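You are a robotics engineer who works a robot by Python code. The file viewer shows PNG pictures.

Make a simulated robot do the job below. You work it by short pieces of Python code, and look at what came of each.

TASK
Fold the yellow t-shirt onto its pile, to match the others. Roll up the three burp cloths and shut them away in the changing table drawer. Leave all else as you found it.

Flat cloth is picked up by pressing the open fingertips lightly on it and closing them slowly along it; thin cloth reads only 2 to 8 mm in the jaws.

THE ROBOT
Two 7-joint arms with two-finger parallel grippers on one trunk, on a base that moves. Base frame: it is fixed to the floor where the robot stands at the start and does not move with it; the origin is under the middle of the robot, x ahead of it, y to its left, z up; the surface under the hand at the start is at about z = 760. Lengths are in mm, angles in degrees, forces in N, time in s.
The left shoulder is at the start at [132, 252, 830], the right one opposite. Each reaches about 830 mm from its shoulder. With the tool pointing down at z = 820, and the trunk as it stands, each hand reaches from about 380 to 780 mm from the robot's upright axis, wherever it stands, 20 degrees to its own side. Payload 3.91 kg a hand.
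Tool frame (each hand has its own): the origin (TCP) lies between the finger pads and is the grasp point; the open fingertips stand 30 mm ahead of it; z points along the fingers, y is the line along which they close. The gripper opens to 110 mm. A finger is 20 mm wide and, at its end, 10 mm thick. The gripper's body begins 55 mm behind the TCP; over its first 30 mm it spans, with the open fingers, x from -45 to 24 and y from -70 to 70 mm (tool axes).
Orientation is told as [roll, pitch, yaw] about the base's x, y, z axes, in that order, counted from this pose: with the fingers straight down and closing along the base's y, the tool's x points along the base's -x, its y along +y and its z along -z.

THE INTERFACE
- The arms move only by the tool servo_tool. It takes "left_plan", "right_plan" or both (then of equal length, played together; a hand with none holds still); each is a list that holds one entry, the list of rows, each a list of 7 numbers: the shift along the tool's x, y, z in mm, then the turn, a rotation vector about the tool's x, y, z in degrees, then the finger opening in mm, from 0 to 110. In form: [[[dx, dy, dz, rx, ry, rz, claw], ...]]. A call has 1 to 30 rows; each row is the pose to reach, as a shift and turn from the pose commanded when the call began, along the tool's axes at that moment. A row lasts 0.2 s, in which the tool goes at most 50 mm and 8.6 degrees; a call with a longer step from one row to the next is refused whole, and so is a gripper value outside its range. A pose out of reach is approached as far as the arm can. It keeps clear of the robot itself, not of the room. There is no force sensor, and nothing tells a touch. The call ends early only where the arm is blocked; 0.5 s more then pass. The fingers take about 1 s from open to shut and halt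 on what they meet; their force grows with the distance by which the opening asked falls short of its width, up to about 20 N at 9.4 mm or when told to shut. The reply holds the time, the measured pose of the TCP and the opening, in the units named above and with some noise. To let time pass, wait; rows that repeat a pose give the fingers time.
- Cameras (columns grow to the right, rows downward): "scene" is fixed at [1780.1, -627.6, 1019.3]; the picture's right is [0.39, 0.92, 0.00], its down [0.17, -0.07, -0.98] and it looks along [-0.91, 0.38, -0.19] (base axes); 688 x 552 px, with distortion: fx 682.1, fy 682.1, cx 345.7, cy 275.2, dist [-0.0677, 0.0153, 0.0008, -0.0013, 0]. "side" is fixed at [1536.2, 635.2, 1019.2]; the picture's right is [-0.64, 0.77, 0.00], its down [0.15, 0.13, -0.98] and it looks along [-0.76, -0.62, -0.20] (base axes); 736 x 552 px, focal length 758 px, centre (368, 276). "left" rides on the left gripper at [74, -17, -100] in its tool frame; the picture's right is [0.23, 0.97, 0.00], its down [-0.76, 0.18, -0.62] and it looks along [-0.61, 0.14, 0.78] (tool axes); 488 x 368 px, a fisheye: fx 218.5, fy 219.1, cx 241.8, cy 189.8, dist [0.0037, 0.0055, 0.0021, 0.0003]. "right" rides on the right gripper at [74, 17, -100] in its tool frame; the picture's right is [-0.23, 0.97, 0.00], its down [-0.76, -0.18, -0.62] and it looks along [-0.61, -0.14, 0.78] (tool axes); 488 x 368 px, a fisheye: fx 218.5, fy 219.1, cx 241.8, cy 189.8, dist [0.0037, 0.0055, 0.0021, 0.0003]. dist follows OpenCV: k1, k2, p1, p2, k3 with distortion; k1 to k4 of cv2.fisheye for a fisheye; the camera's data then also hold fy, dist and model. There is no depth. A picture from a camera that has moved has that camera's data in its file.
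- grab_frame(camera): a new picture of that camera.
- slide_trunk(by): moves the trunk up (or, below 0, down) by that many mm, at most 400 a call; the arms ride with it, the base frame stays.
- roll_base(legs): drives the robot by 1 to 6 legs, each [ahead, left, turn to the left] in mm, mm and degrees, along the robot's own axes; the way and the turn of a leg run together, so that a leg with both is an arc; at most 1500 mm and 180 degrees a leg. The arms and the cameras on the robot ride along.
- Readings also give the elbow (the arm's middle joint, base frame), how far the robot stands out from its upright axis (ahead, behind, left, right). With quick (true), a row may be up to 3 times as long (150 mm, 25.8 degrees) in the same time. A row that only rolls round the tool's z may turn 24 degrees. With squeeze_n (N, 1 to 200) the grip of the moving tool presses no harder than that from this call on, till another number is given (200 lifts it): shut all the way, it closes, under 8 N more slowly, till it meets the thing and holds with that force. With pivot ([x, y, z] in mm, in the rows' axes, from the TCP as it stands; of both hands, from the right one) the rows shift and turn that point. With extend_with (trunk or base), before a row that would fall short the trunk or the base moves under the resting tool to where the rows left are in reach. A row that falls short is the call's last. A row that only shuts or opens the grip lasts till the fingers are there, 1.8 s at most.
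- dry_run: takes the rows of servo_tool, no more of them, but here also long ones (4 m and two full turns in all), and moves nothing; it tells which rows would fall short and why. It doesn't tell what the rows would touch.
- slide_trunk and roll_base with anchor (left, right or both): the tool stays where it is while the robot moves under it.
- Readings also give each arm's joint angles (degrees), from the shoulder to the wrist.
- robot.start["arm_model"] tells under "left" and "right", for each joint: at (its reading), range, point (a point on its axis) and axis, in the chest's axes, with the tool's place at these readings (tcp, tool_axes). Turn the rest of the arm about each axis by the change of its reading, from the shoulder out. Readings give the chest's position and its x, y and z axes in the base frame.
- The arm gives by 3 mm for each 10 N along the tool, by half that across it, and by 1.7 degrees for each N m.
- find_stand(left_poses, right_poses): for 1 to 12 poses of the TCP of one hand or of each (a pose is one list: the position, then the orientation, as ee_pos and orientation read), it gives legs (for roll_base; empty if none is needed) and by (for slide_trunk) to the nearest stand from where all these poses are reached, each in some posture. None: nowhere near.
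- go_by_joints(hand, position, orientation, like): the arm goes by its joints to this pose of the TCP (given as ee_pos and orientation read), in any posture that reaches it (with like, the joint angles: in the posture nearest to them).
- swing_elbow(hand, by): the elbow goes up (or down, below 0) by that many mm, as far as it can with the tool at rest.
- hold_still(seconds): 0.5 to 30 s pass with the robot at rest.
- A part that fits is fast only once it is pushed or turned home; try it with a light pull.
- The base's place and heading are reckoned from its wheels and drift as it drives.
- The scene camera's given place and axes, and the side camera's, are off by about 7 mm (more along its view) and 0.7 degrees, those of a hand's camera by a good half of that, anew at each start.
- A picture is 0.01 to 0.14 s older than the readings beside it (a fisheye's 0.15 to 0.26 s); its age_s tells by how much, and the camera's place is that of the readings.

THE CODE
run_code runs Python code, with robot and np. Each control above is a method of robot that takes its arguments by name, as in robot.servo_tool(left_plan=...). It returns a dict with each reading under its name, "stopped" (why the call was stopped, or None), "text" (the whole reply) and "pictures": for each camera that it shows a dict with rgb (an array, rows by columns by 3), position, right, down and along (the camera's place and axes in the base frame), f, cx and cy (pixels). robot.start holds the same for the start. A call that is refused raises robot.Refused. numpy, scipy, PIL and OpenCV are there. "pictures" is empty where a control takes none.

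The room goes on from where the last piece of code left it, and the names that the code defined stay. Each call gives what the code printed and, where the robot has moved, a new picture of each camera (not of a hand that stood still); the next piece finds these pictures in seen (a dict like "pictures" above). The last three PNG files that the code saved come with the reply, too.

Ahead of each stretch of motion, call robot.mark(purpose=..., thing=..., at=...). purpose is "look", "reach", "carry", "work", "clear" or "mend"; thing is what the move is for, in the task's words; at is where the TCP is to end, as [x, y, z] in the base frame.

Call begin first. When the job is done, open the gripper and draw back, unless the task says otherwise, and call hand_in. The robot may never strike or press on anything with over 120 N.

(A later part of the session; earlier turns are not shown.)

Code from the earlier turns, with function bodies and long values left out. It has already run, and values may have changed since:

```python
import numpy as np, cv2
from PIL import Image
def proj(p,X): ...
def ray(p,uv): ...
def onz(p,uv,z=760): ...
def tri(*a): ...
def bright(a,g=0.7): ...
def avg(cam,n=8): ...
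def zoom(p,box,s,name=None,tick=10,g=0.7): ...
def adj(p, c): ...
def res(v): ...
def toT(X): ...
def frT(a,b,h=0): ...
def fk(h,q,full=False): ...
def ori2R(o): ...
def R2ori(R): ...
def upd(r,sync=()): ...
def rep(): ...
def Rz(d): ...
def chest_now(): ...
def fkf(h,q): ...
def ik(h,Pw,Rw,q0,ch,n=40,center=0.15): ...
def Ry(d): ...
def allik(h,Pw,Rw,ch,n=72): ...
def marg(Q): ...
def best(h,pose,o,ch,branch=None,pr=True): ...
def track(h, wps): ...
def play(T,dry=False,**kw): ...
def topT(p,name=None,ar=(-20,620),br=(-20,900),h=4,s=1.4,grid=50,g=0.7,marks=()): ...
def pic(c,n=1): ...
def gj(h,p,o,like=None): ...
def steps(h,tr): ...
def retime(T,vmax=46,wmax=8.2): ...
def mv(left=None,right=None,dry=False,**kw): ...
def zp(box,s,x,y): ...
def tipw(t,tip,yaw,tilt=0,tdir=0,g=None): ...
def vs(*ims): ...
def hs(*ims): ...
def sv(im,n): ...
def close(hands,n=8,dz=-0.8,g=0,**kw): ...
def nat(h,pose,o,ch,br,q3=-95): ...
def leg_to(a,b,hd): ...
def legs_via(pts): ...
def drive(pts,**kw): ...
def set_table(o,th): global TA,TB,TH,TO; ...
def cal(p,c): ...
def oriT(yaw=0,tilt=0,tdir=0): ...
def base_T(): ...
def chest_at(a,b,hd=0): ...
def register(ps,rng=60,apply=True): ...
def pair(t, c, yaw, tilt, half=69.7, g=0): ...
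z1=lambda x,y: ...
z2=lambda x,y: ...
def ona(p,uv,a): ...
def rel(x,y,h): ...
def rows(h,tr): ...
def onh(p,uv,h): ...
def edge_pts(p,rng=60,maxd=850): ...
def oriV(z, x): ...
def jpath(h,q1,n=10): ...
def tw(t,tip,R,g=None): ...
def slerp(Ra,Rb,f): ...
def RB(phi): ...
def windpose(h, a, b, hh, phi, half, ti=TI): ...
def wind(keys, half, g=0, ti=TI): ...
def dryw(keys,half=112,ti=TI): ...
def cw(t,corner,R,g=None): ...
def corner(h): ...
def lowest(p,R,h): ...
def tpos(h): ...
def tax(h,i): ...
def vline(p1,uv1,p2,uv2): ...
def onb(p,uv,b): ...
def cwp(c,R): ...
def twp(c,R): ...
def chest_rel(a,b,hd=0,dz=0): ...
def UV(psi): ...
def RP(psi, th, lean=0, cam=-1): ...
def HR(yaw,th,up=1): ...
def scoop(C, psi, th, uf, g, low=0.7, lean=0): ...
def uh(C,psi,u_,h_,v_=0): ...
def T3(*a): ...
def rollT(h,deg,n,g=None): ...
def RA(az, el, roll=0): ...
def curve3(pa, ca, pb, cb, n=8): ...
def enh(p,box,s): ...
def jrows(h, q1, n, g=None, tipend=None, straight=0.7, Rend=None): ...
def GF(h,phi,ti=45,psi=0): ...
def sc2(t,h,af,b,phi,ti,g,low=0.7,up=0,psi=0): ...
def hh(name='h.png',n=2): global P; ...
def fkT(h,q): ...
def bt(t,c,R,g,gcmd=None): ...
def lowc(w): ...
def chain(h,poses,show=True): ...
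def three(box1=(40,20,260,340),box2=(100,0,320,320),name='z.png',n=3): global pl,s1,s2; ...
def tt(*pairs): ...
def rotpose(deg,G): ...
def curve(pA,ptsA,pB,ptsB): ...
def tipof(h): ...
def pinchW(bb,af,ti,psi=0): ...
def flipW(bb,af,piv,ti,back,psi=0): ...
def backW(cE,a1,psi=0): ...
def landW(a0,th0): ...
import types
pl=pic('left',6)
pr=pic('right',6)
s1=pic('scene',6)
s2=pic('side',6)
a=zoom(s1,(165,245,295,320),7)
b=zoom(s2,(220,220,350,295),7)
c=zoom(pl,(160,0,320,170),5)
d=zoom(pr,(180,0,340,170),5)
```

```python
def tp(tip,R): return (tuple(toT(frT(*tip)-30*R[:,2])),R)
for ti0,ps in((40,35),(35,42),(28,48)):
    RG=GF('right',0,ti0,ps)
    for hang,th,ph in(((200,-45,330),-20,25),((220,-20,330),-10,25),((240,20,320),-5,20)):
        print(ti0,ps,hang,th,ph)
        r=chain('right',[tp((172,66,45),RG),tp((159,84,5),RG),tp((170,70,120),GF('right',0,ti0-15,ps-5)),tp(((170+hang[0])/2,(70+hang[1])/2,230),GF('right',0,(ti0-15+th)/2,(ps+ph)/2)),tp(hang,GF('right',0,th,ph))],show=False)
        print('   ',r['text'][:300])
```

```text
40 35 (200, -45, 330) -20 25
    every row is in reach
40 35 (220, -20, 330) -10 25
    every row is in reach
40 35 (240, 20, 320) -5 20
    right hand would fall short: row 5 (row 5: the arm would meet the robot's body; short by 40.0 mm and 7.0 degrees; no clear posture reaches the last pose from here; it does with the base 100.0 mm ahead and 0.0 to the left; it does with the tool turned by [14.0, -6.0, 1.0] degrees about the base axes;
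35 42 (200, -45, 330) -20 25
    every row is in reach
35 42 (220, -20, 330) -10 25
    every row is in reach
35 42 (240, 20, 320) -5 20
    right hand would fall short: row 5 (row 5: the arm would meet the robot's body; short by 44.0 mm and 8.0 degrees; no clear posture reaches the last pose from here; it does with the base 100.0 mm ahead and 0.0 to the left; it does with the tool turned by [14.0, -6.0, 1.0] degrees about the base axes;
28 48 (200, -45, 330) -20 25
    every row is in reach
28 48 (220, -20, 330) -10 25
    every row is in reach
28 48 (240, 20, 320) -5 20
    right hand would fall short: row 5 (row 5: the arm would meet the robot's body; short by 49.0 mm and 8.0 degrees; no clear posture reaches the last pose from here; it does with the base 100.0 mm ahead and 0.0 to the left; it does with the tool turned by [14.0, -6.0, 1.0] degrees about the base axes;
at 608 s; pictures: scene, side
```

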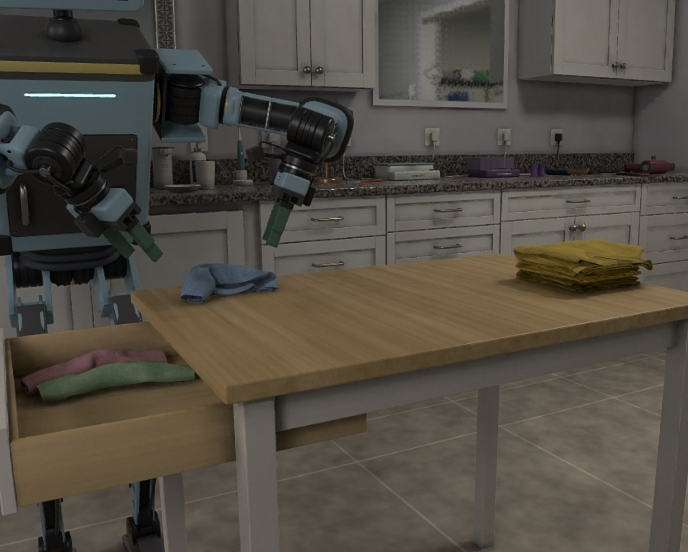

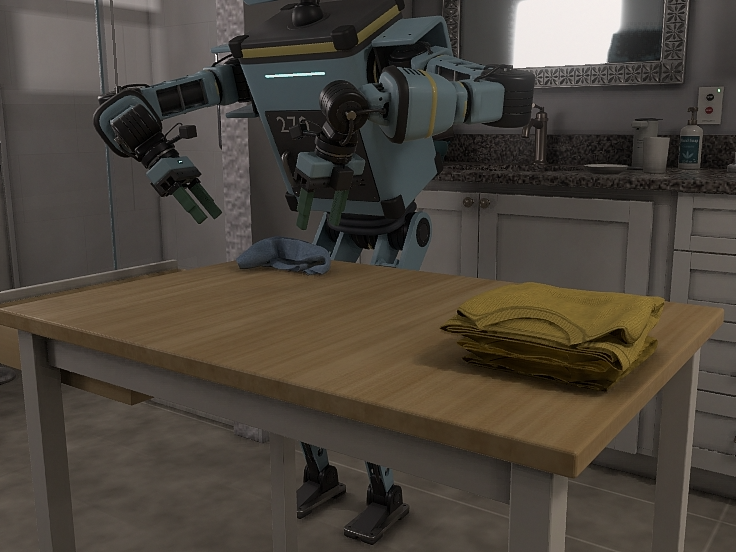

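```python
RG1=GF('right',0,35,44)
robot.mark(purpose='mend',thing='blue burp cloth',at=(frT(159,83.5,3)+10*RG1[:,0]-30*RG1[:,2]).tolist())
WR=[cw(5,(180,48,48),GF('right',0,37,38),66),cw(9,(164,77,15),RG1,64),cw(11,(159,83.5,3.5),RG1,62)]
mv(right=WR)
close(['right'],n=7,dz=0,squeeze_n=200)
rep(); hh()
```

```text
left T [140.3 241.9 116.1] cmd [137.9 242.9 115.8] ori [0.6, 21.7, 76.0] open 59.6 q [90, 64, -70, 104, 98, -81, 111] elb [-99. 474. 310.]
right T [164.2  78.   34.2] cmd [165.3  77.   33.8] ori [0.2, 34.8, -44.5] open 6.3 q [96, -11, -90, 41, 109, -74, 91] elb [  41. -222.  267.]
t 618.4 stopped None base [159.2, -659.4, 1.0] chest [205.5, -658.2, 1146.1] trunk [-401.0, 114.0] out [625.0, 291.0, 611.0, 316.0]
at 618 s; pictures: scene, right, side, h.png
```

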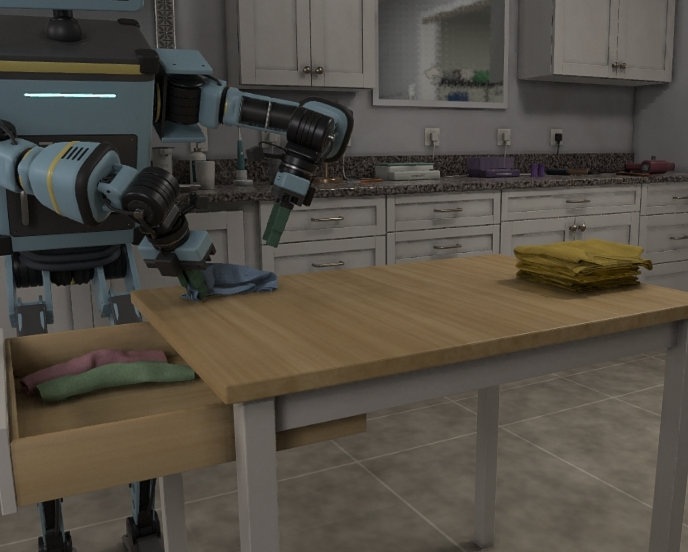

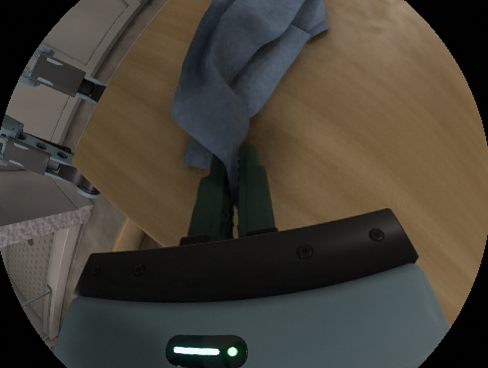

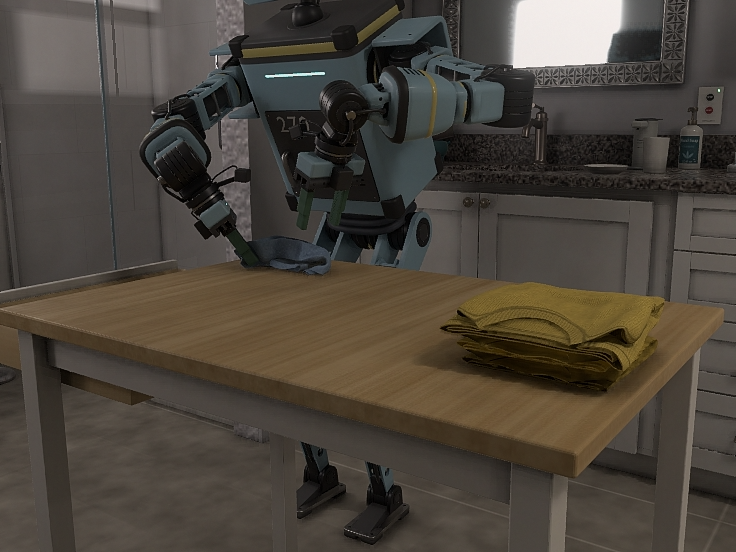

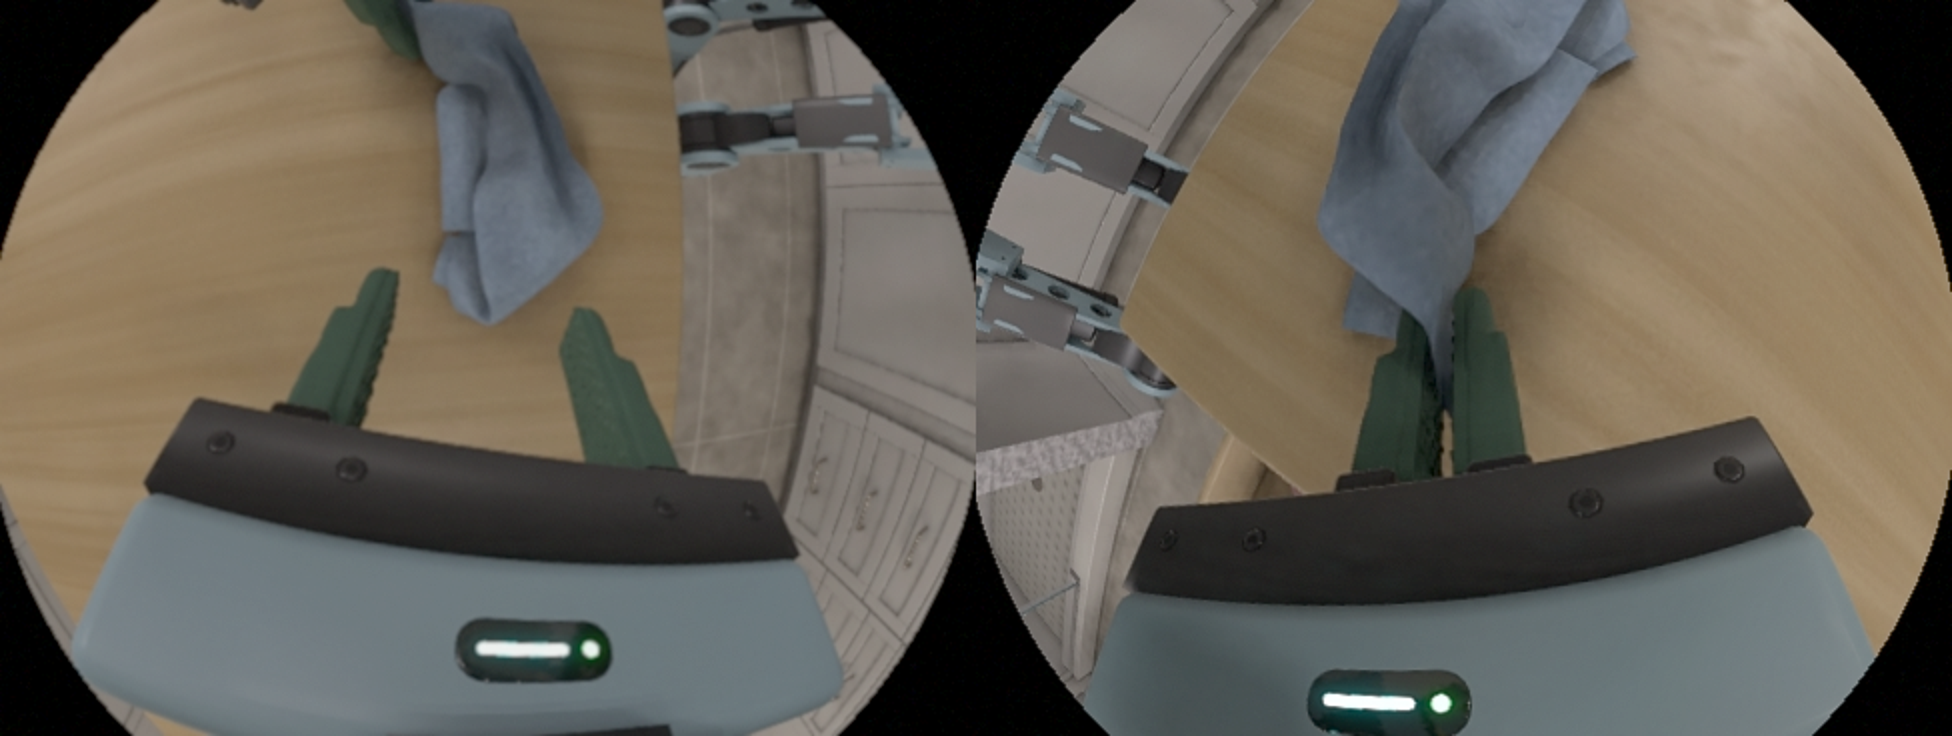

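```python
RHG=GF('right',0,-10,25)
robot.mark(purpose='mend',thing='blue burp cloth',at=(frT(220,-20,320)-30*RHG[:,2]).tolist())
WR=[tw(5,(158,80,70),GF('right',0,28,40),0),tw(10,(175,55,165),GF('right',0,12,34),0),tw(15,(200,12,255),GF('right',0,-2,28),0),tw(20,(220,-20,320),RHG,0)]
r=mv(right=WR,dry=True)
if 'every row' in r['text']:
    mv(right=WR); rep()
    s1=pic('scene',4); s2=pic('side',4); hh()
    a=zoom(s1,(90,60,290,330),4); b=zoom(s2,(110,30,310,300),4); Image.fromarray(np.hstack([a,b])).save('z.png')
```

```text
right rows 20 max step 21.6 mm 3.8 deg
every row is in reach
left T [140.3 241.9 116.1] cmd [137.9 242.9 115.8] ori [0.6, 21.7, 76.0] open 59.6 q [90, 64, -70, 104, 98, -81, 111] elb [-101.  473.  309.]
right T [214.3 -12.8 350.2] cmd [217.8 -15.3 349.5] ori [0.2, -10.3, -63.7] open 5.4 q [140, -7, -97, 57, 106, -101, 128] elb [  41. -244.  503.]
t 622.9 stopped None base [159.1, -659.4, 1.0] chest [205.6, -658.6, 1143.0] trunk [-401.0, 114.0] out [595.0, 291.0, 612.0, 314.0]
at 624 s; pictures: scene, right, side, h.png, z.png
```

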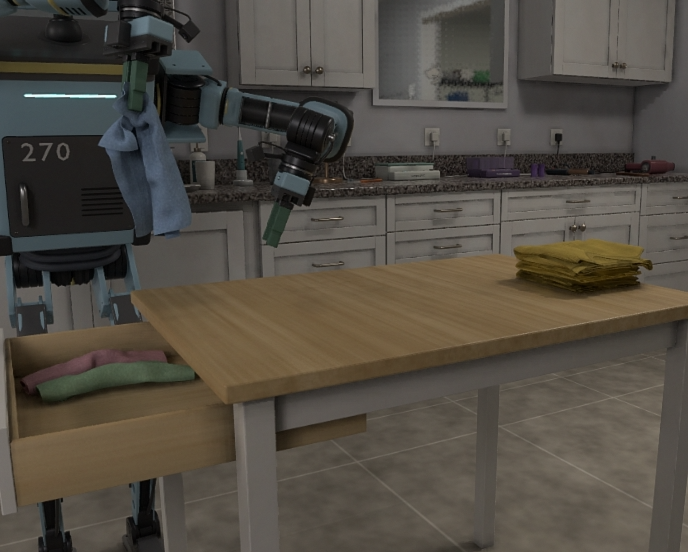

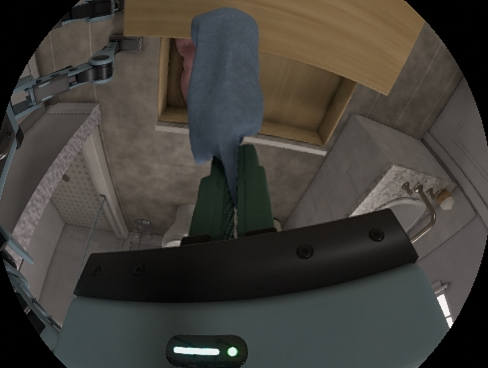

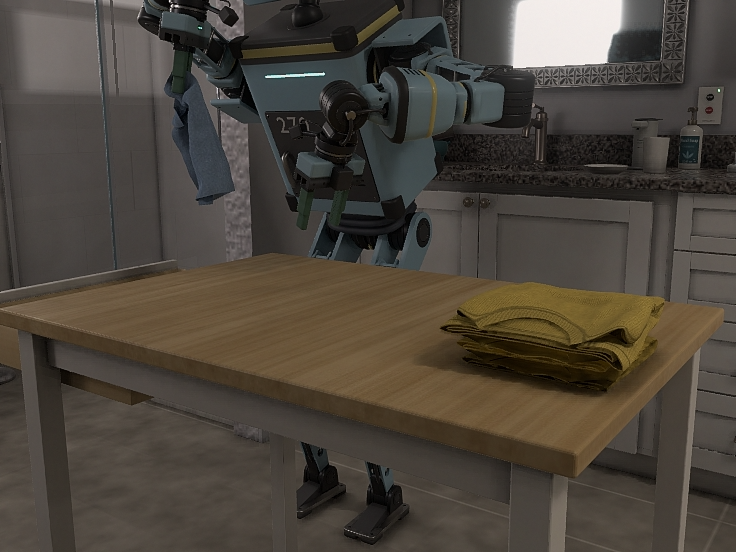

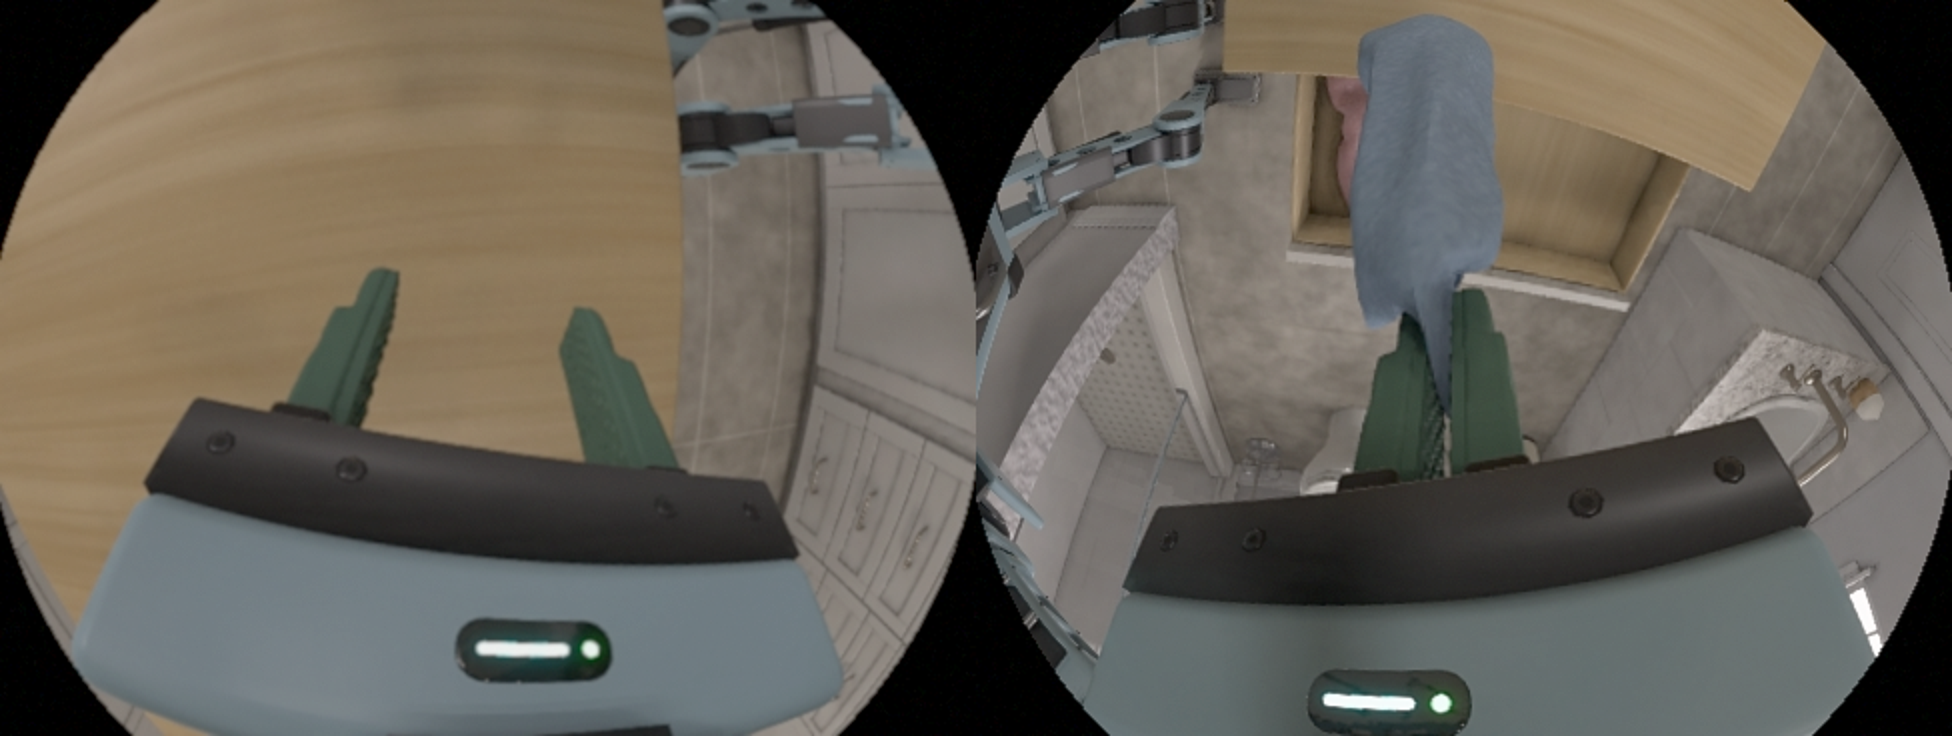

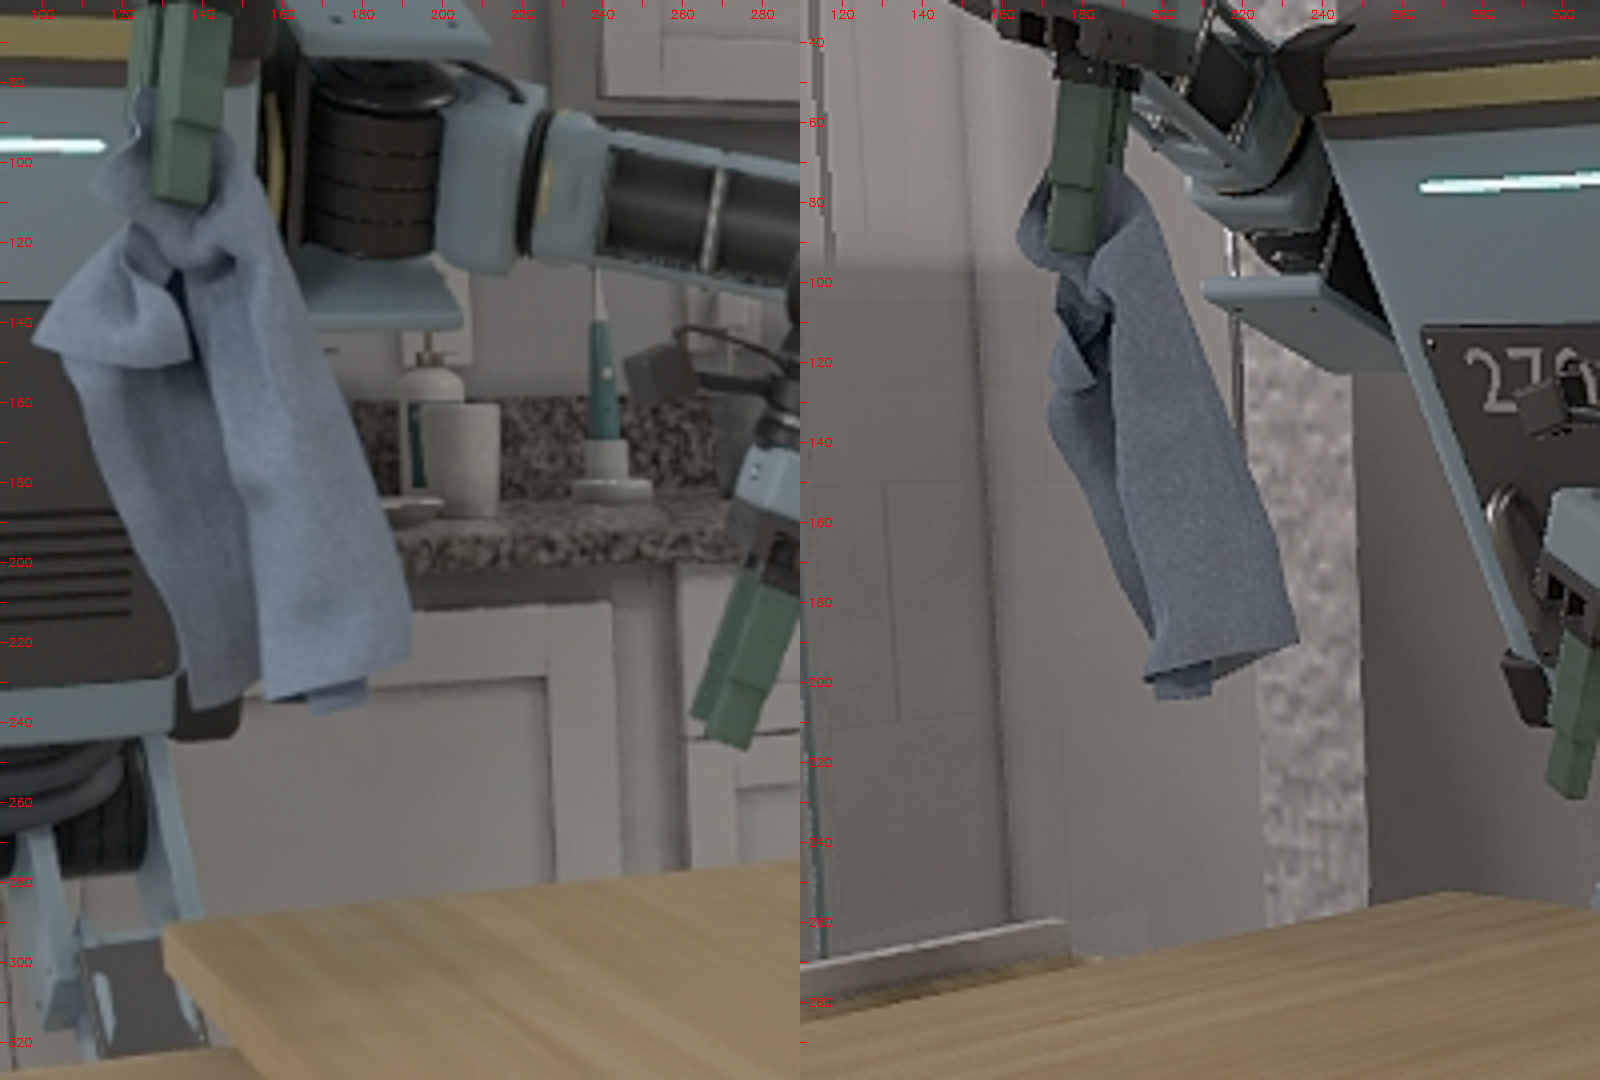

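```python
for nm,u1,u2 in(('end right',(192,222),(234,190)),('end left',(156,234),(195,198)),('core',(174,237),(205,204)),('flap corner',(136,149),(183,126)),('kink',(146,124),(186,102)),('tips',(135,111),(177,93))):
    print(nm,tt((s1,u1),(s2,u2)))
print(tipof('right'))
a=zoom(s1,(85,70,205,250),7); b=zoom(s2,(140,50,260,230),7); Image.fromarray(np.hstack([a,b])).save('z.png')
pr=pic('right',6); zoom(pr,(150,0,310,220),5,'y.png')
```

```text
end right (array([182. ,  78.8, 143.1]), [2.5, 2.5])
end left (array([214.8,  11.6, 129.4]), [0.8, 0.8])
core (array([216.7,  39.5, 121.4]), [0.5, 0.5])
flap corner (array([214.9, -11.1, 260.8]), [1.4, 1.4])
kink (array([219.7,   5.5, 300.6]), [0.8, 0.8])
tips (array([225.1, -11. , 318.1]), [0.9, 0.9])
[220. -20. 320.]
at 624 s; pictures: z.png, y.png
```

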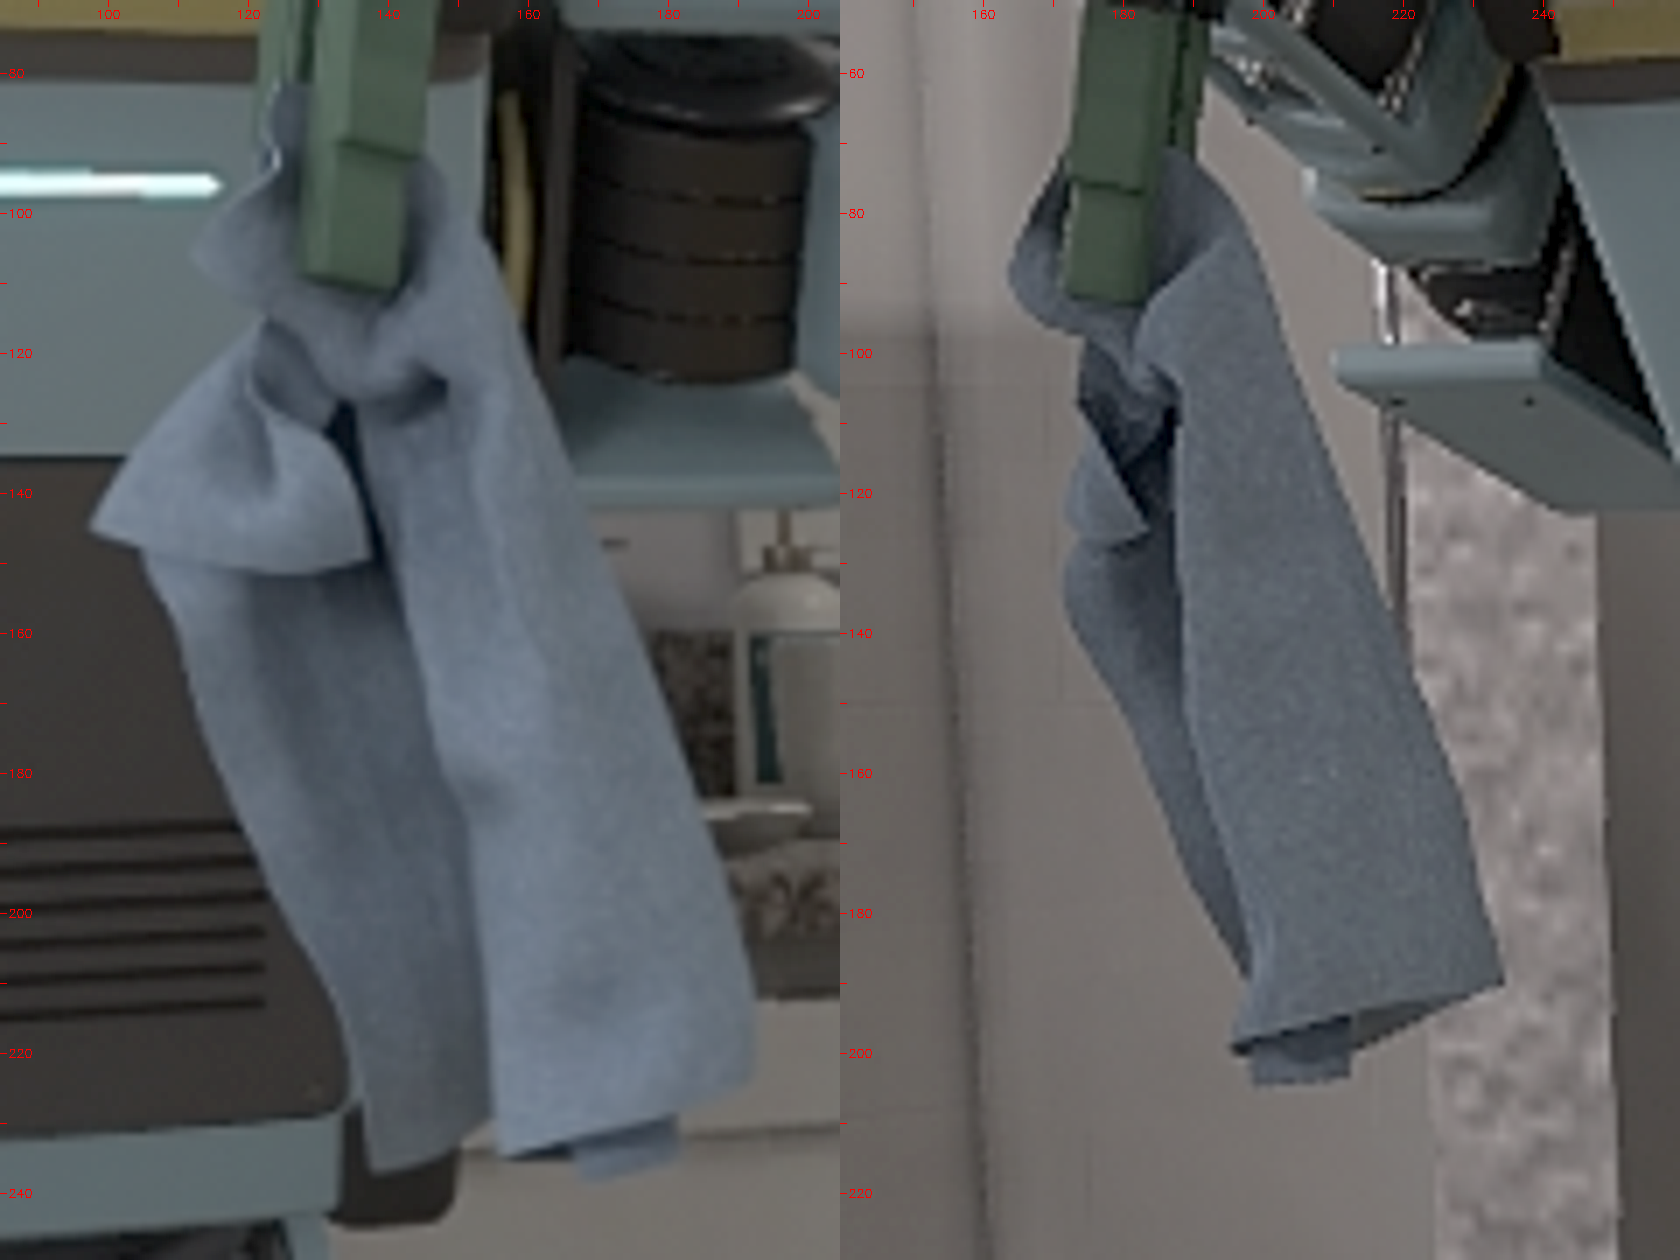

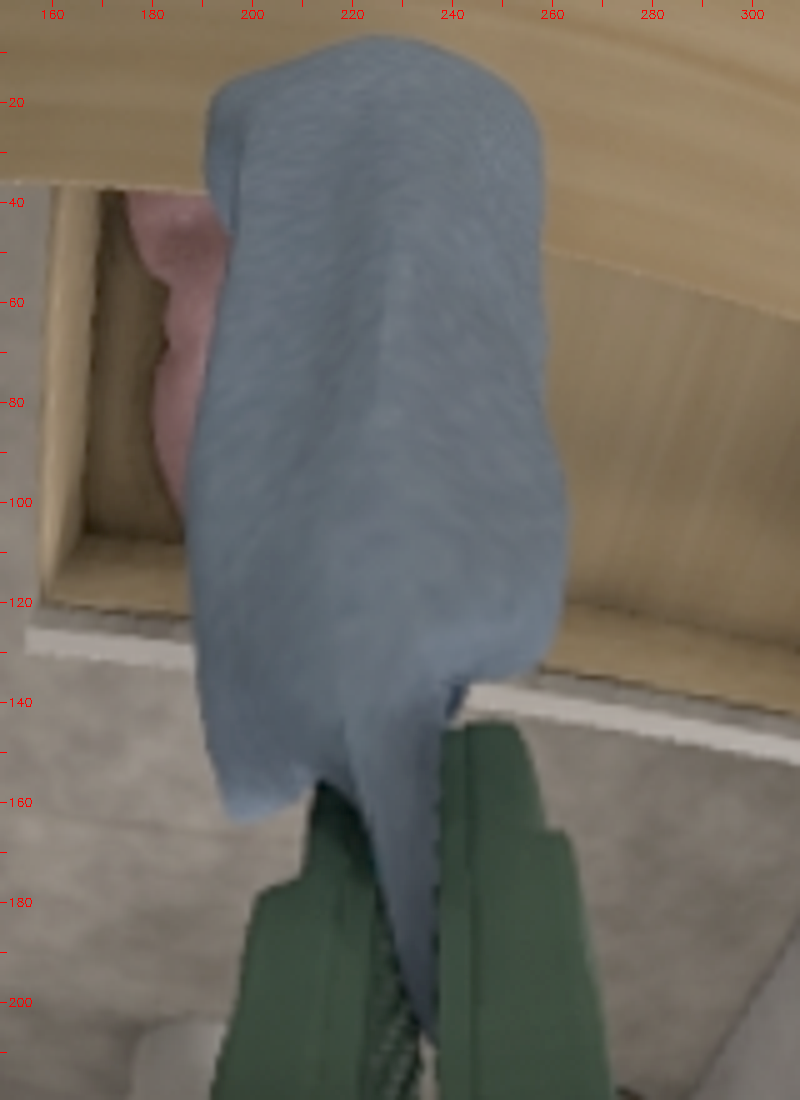

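```python
def epi(u1,line2):
    L=np.array(line2,float); f=np.linspace(0,len(L)-1,200); U=np.c_[np.interp(f,range(len(L)),L[:,0]),np.interp(f,range(len(L)),L[:,1])]
    o=[tt((s1,u1),(s2,tuple(u))) for u in U]; i=int(np.argmin([x[1][0] for x in o])); return o[i]
sl=[(172,128),(171,135),(177,152),(187,172),(198,190),(200,200)]
for u in((107,155),(112,172),(120,190),(131,212)): print('flap edge',epi(u,sl))
bl=[(188,106),(189,140),(191,165),(199,190),(196,198)]
for u in((140,145),(147,170),(153,200),(155,228)): print('body -b side',epi(u,bl))
br_=[(199,85),(208,115),(219,142),(229,167),(234,190)]
for u in((160,121),(172,152),(183,180),(191,208)): print('body +b side',epi(u,br_))
r=chain('right',[tp((230,100,290),GF('right',-5,18,18)),tp((215,205,225),GF('right',-15,35,5)),tp((195,232,175),GF('right',-20,35,0)),tp((165,160,115),GF('right',-20,35,0)),tp((135,105,55),GF('right',-12,35,0)),tp((110,78,10),GF('right',0,35,0))])
```

```text
flap edge (array([204.6, -53.4, 254.1]), [0.0, 0.0])
flap edge (array([206.3, -48. , 228. ]), [0.0, 0.0])
flap edge (array([202.2, -37.2, 199.7]), [0.1, 0.1])
flap edge (array([193.4, -21.2, 163.8]), [0.0, 0.0])
body -b side (array([208.2,  -3.4, 268.2]), [0.0, 0.0])
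body -b side (array([215.2,   3.7, 229.7]), [0.1, 0.1])
body -b side (array([216.3,   9.9, 182.5]), [0.2, 0.2])
body -b side (array([208.3,  11.9, 137.6]), [0.1, 0.1])
body +b side (array([201.6,  31. , 304.9]), [0.2, 0.2])
body +b side (array([197.5,  48.3, 256.4]), [0.0, 0.0])
body +b side (array([191. ,  65.4, 211.1]), [0.1, 0.1])
body +b side (array([185.2,  77.7, 164.1]), [0.1, 0.1])
right hand would fall short: row 3 (row 3: the arm would meet the robot's body; short by 7.0 mm and 1.0 degrees; another posture of the arm reaches the last pose; with extend_with the robot looks for a place from which the rows are in reach)
at 624 s; pictures: scene, side
```

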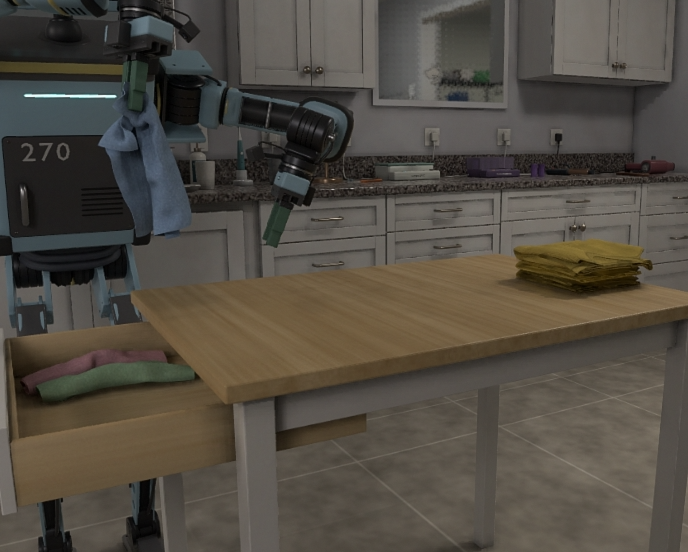

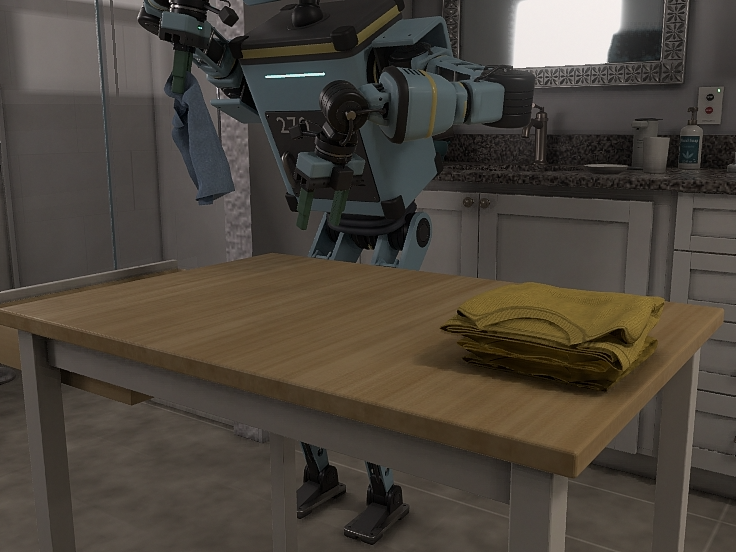

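```python
def layR(a0,b0,ph,t0,ps):
    return [tw(6,(a0+22,0.48*b0,300),GF('right',0.3*ph,0.55*t0,17+0.3*ps),0),tw(11,(a0+12,b0-12,225),GF('right',0.8*ph,t0,5+0.7*ps),0),tw(14,(a0,b0,178),GF('right',ph,t0,ps),0),
            tw(19,(110+0.62*(a0-110),78+0.58*(b0-78),120),GF('right',ph,t0-2,ps),0),tw(24,(110+0.26*(a0-110),78+0.22*(b0-78),58),GF('right',0.7*ph,0.5*(t0+35),ps*0.5),0),tw(28,(110,78,13),GF('right',0.2*ph,35,0),0)]
for a0,b0,ph,t0,ps in((195,232,-25,45,0),(180,232,-25,48,5),(180,240,-20,50,5),(170,230,-20,50,8),(205,232,-25,40,0)):
    print(a0,b0,ph,t0,ps); r=mv(right=layR(a0,b0,ph,t0,ps),left=[tw(8,(120,380,120),GF('left',0,30,-5),40),tw(14,(110,450,120),GF('left',-5,32,0),36),tw(21,(110,440,110),GF('left',-8,32,0),36),tw(28,(100,400,100),GF('left',-10,32,0),36)],dry=True)
```

```text
195 232 -25 45 0
left rows 28 max step 23.3 mm 1.7 deg
right rows 28 max step 30.3 mm 6.4 deg
every row is in reach
180 232 -25 48 5
left rows 28 max step 23.3 mm 1.7 deg
right rows 28 max step 30.2 mm 6.7 deg
every row is in reach
180 240 -20 50 5
left rows 28 max step 23.3 mm 1.7 deg
right rows 28 max step 31.0 mm 6.9 deg
every row is in reach
170 230 -20 50 8
left rows 28 max step 23.3 mm 1.7 deg
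right rows 28 max step 30.0 mm 6.8 deg
every row is in reach
205 232 -25 40 0
left rows 28 max step 23.3 mm 1.7 deg
right rows 28 max step 30.2 mm 6.0 deg
every row is in reach
at 624 s; pictures: scene, side
```

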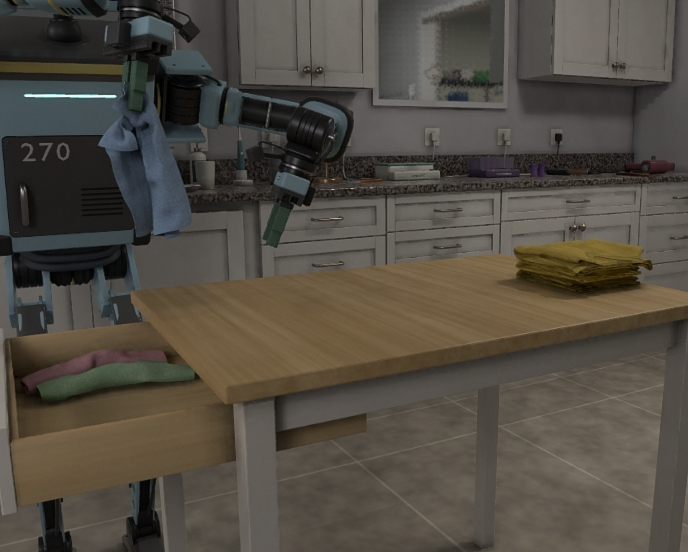

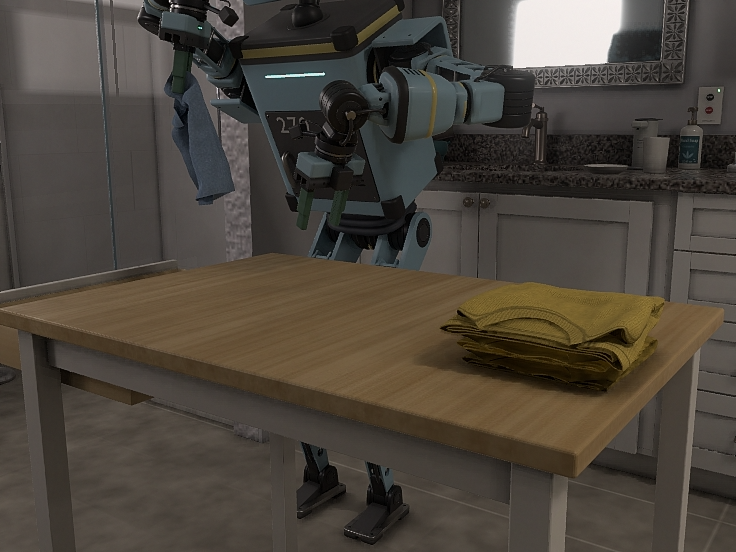

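```python
robot.mark(purpose='mend',thing='blue burp cloth',at=frT(175,215,235).tolist())
WR=[tw(7,(202,112,300),GF('right',-6,27,18),0),tw(12,(190,215,245),GF('right',-16,47,9),0),tw(15,(182,240,212),GF('right',-20,50,5),0)]
WL=[tw(7,(120,380,120),GF('left',0,30,-5),44),tw(15,(110,450,120),GF('left',-5,32,0),36)]
r=mv(right=WR,left=WL,dry=True)
if 'every row' in r['text']:
    mv(right=WR,left=WL,squeeze_n=200); rep()
    s1=pic('scene',4); s2=pic('side',4); hh()
    a=zoom(s1,(180,110,380,310),4); b=zoom(s2,(220,90,420,290),4); Image.fromarray(np.hstack([a,b])).save('z.png')
```

```text
left rows 15 max step 27.4 mm 2.1 deg
right rows 15 max step 25.6 mm 5.8 deg
every row is in reach
left T [110.8 464.2 146.6] cmd [107.8 465.9 145.3] ori [-4.6, 31.5, 88.4] open 37.0 q [82, 84, -64, 82, 120, -82, 81] elb [-202.  518.  354.]
right T [175.  217.7 230. ] cmd [177.4 216.5 230.1] ori [29.8, 46.2, -61.3] open 5.0 q [115, -10, -94, 69, 89, -33, 155] elb [  61. -227.  367.]
t 627.5 stopped None base [159.2, -659.4, 1.0] chest [206.0, -657.7, 1145.7] trunk [-401.0, 114.0] out [550.0, 291.0, 698.0, 316.0]
at 629 s; pictures: scene, right, left, side, h.png, z.png
```

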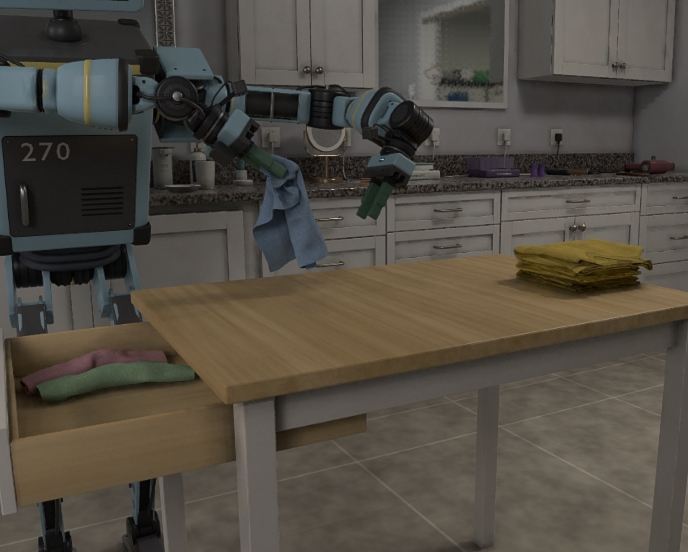

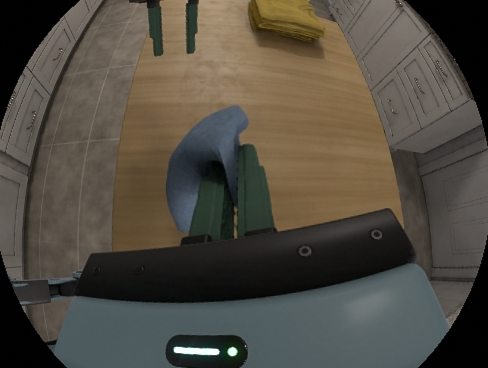

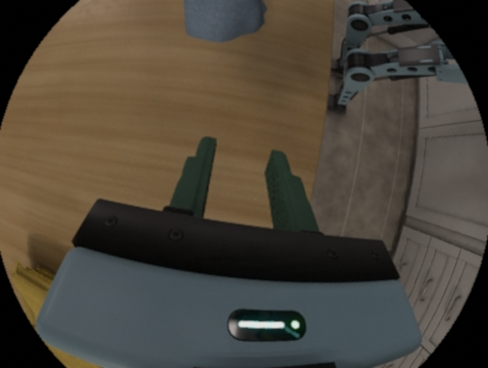

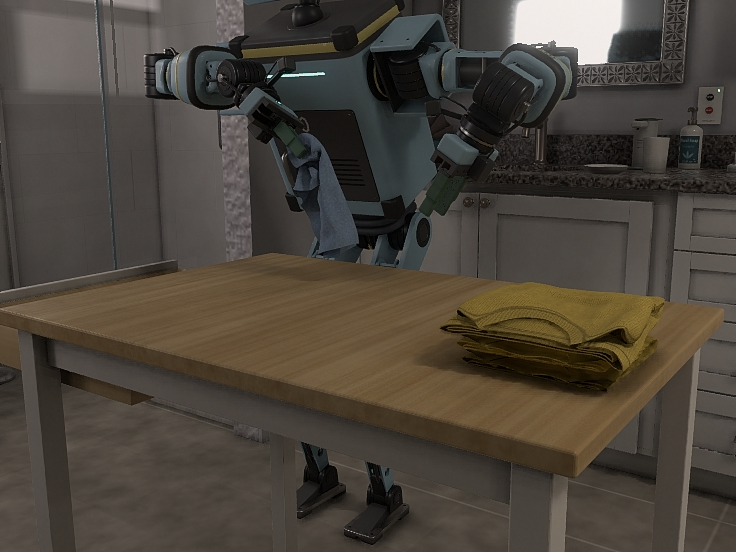

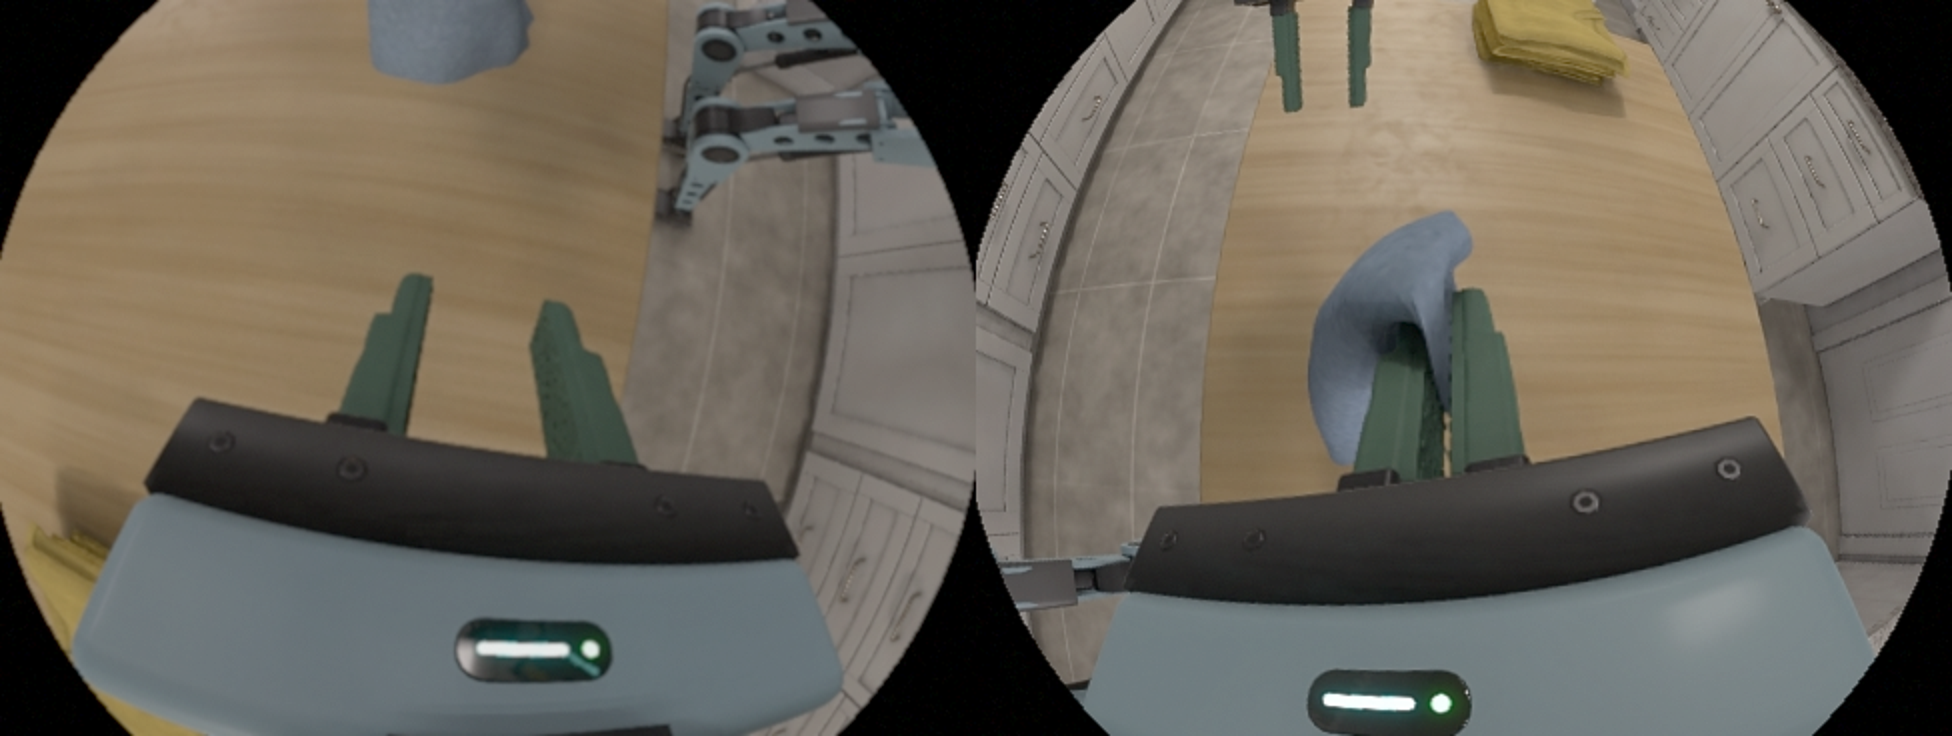

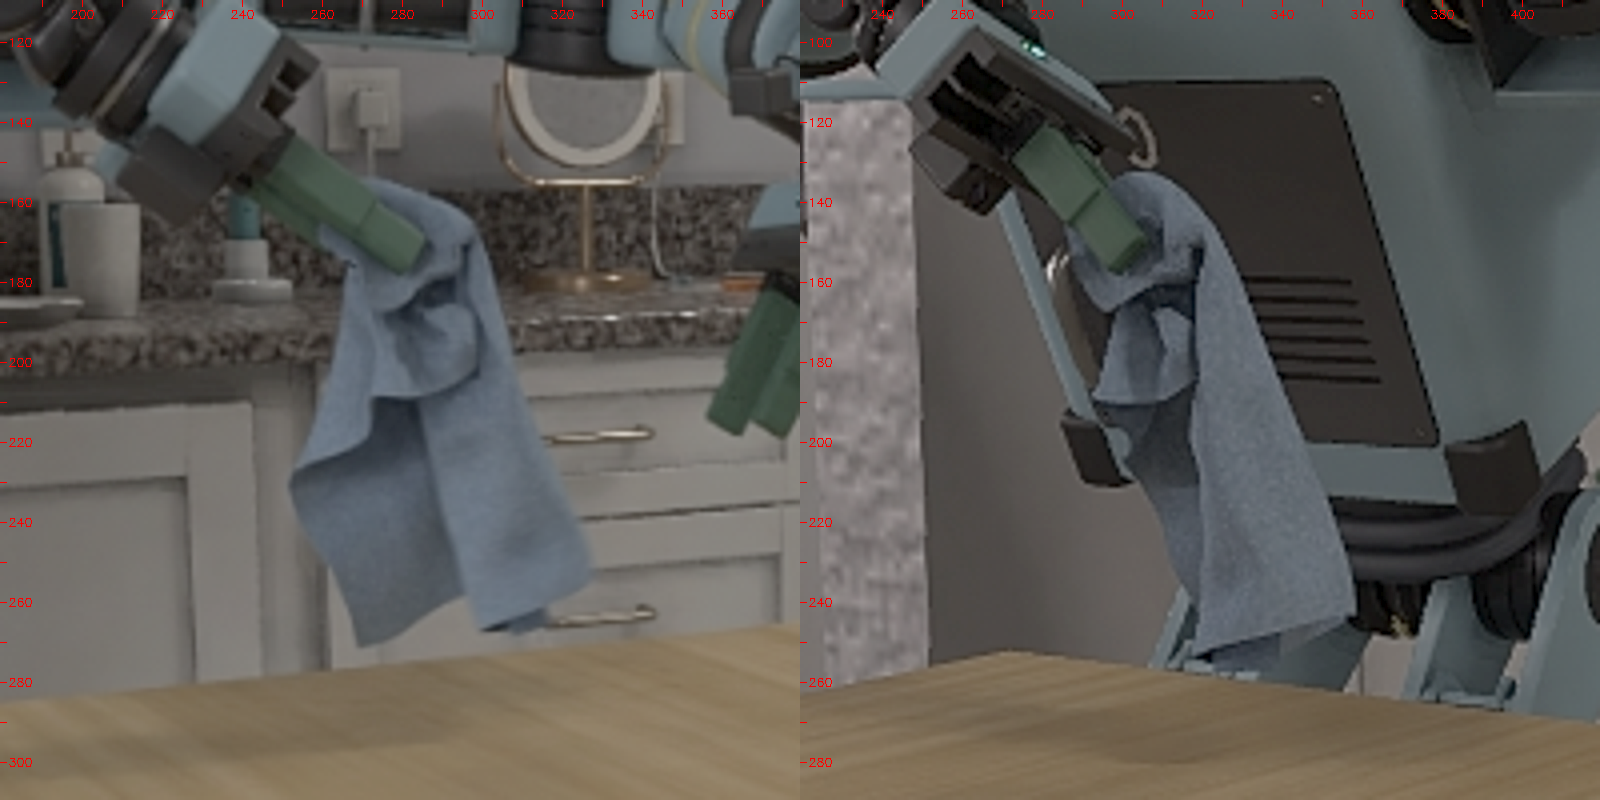

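```python
a=zoom(s1,(235,145,345,285),8); b=zoom(s2,(270,125,380,265),8); Image.fromarray(np.hstack([a,b])).save('z.png')
for nm,u1,u2 in(('end right',(327,253),(358,243)),('end left',(299,267),(318,253)),('core',(310,267),(331,257)),('flap corner top',(272,208),(293,189)),('flap kink',(252,229),(301,208))):
    print(nm,tt((s1,u1),(s2,u2)))
print(epi((270,271),[(310,228),(318,240),(321,250),(325,258)]))
```

```text
end right (array([158.4, 338.2,  65.9]), [2.3, 2.3])
end left (array([180.7, 270.9,  47.3]), [0.9, 0.9])
core (array([175.9, 295. ,  43.2]), [0.2, 0.2])
flap corner top (array([184. , 221.3, 155.2]), [1.1, 1.1])
flap kink (array([137.9, 199.1, 116.3]), [0.0, 0.0])
(array([123.1, 236.5,  33.4]), [0.1, 0.1])
at 629 s; pictures: z.png
```

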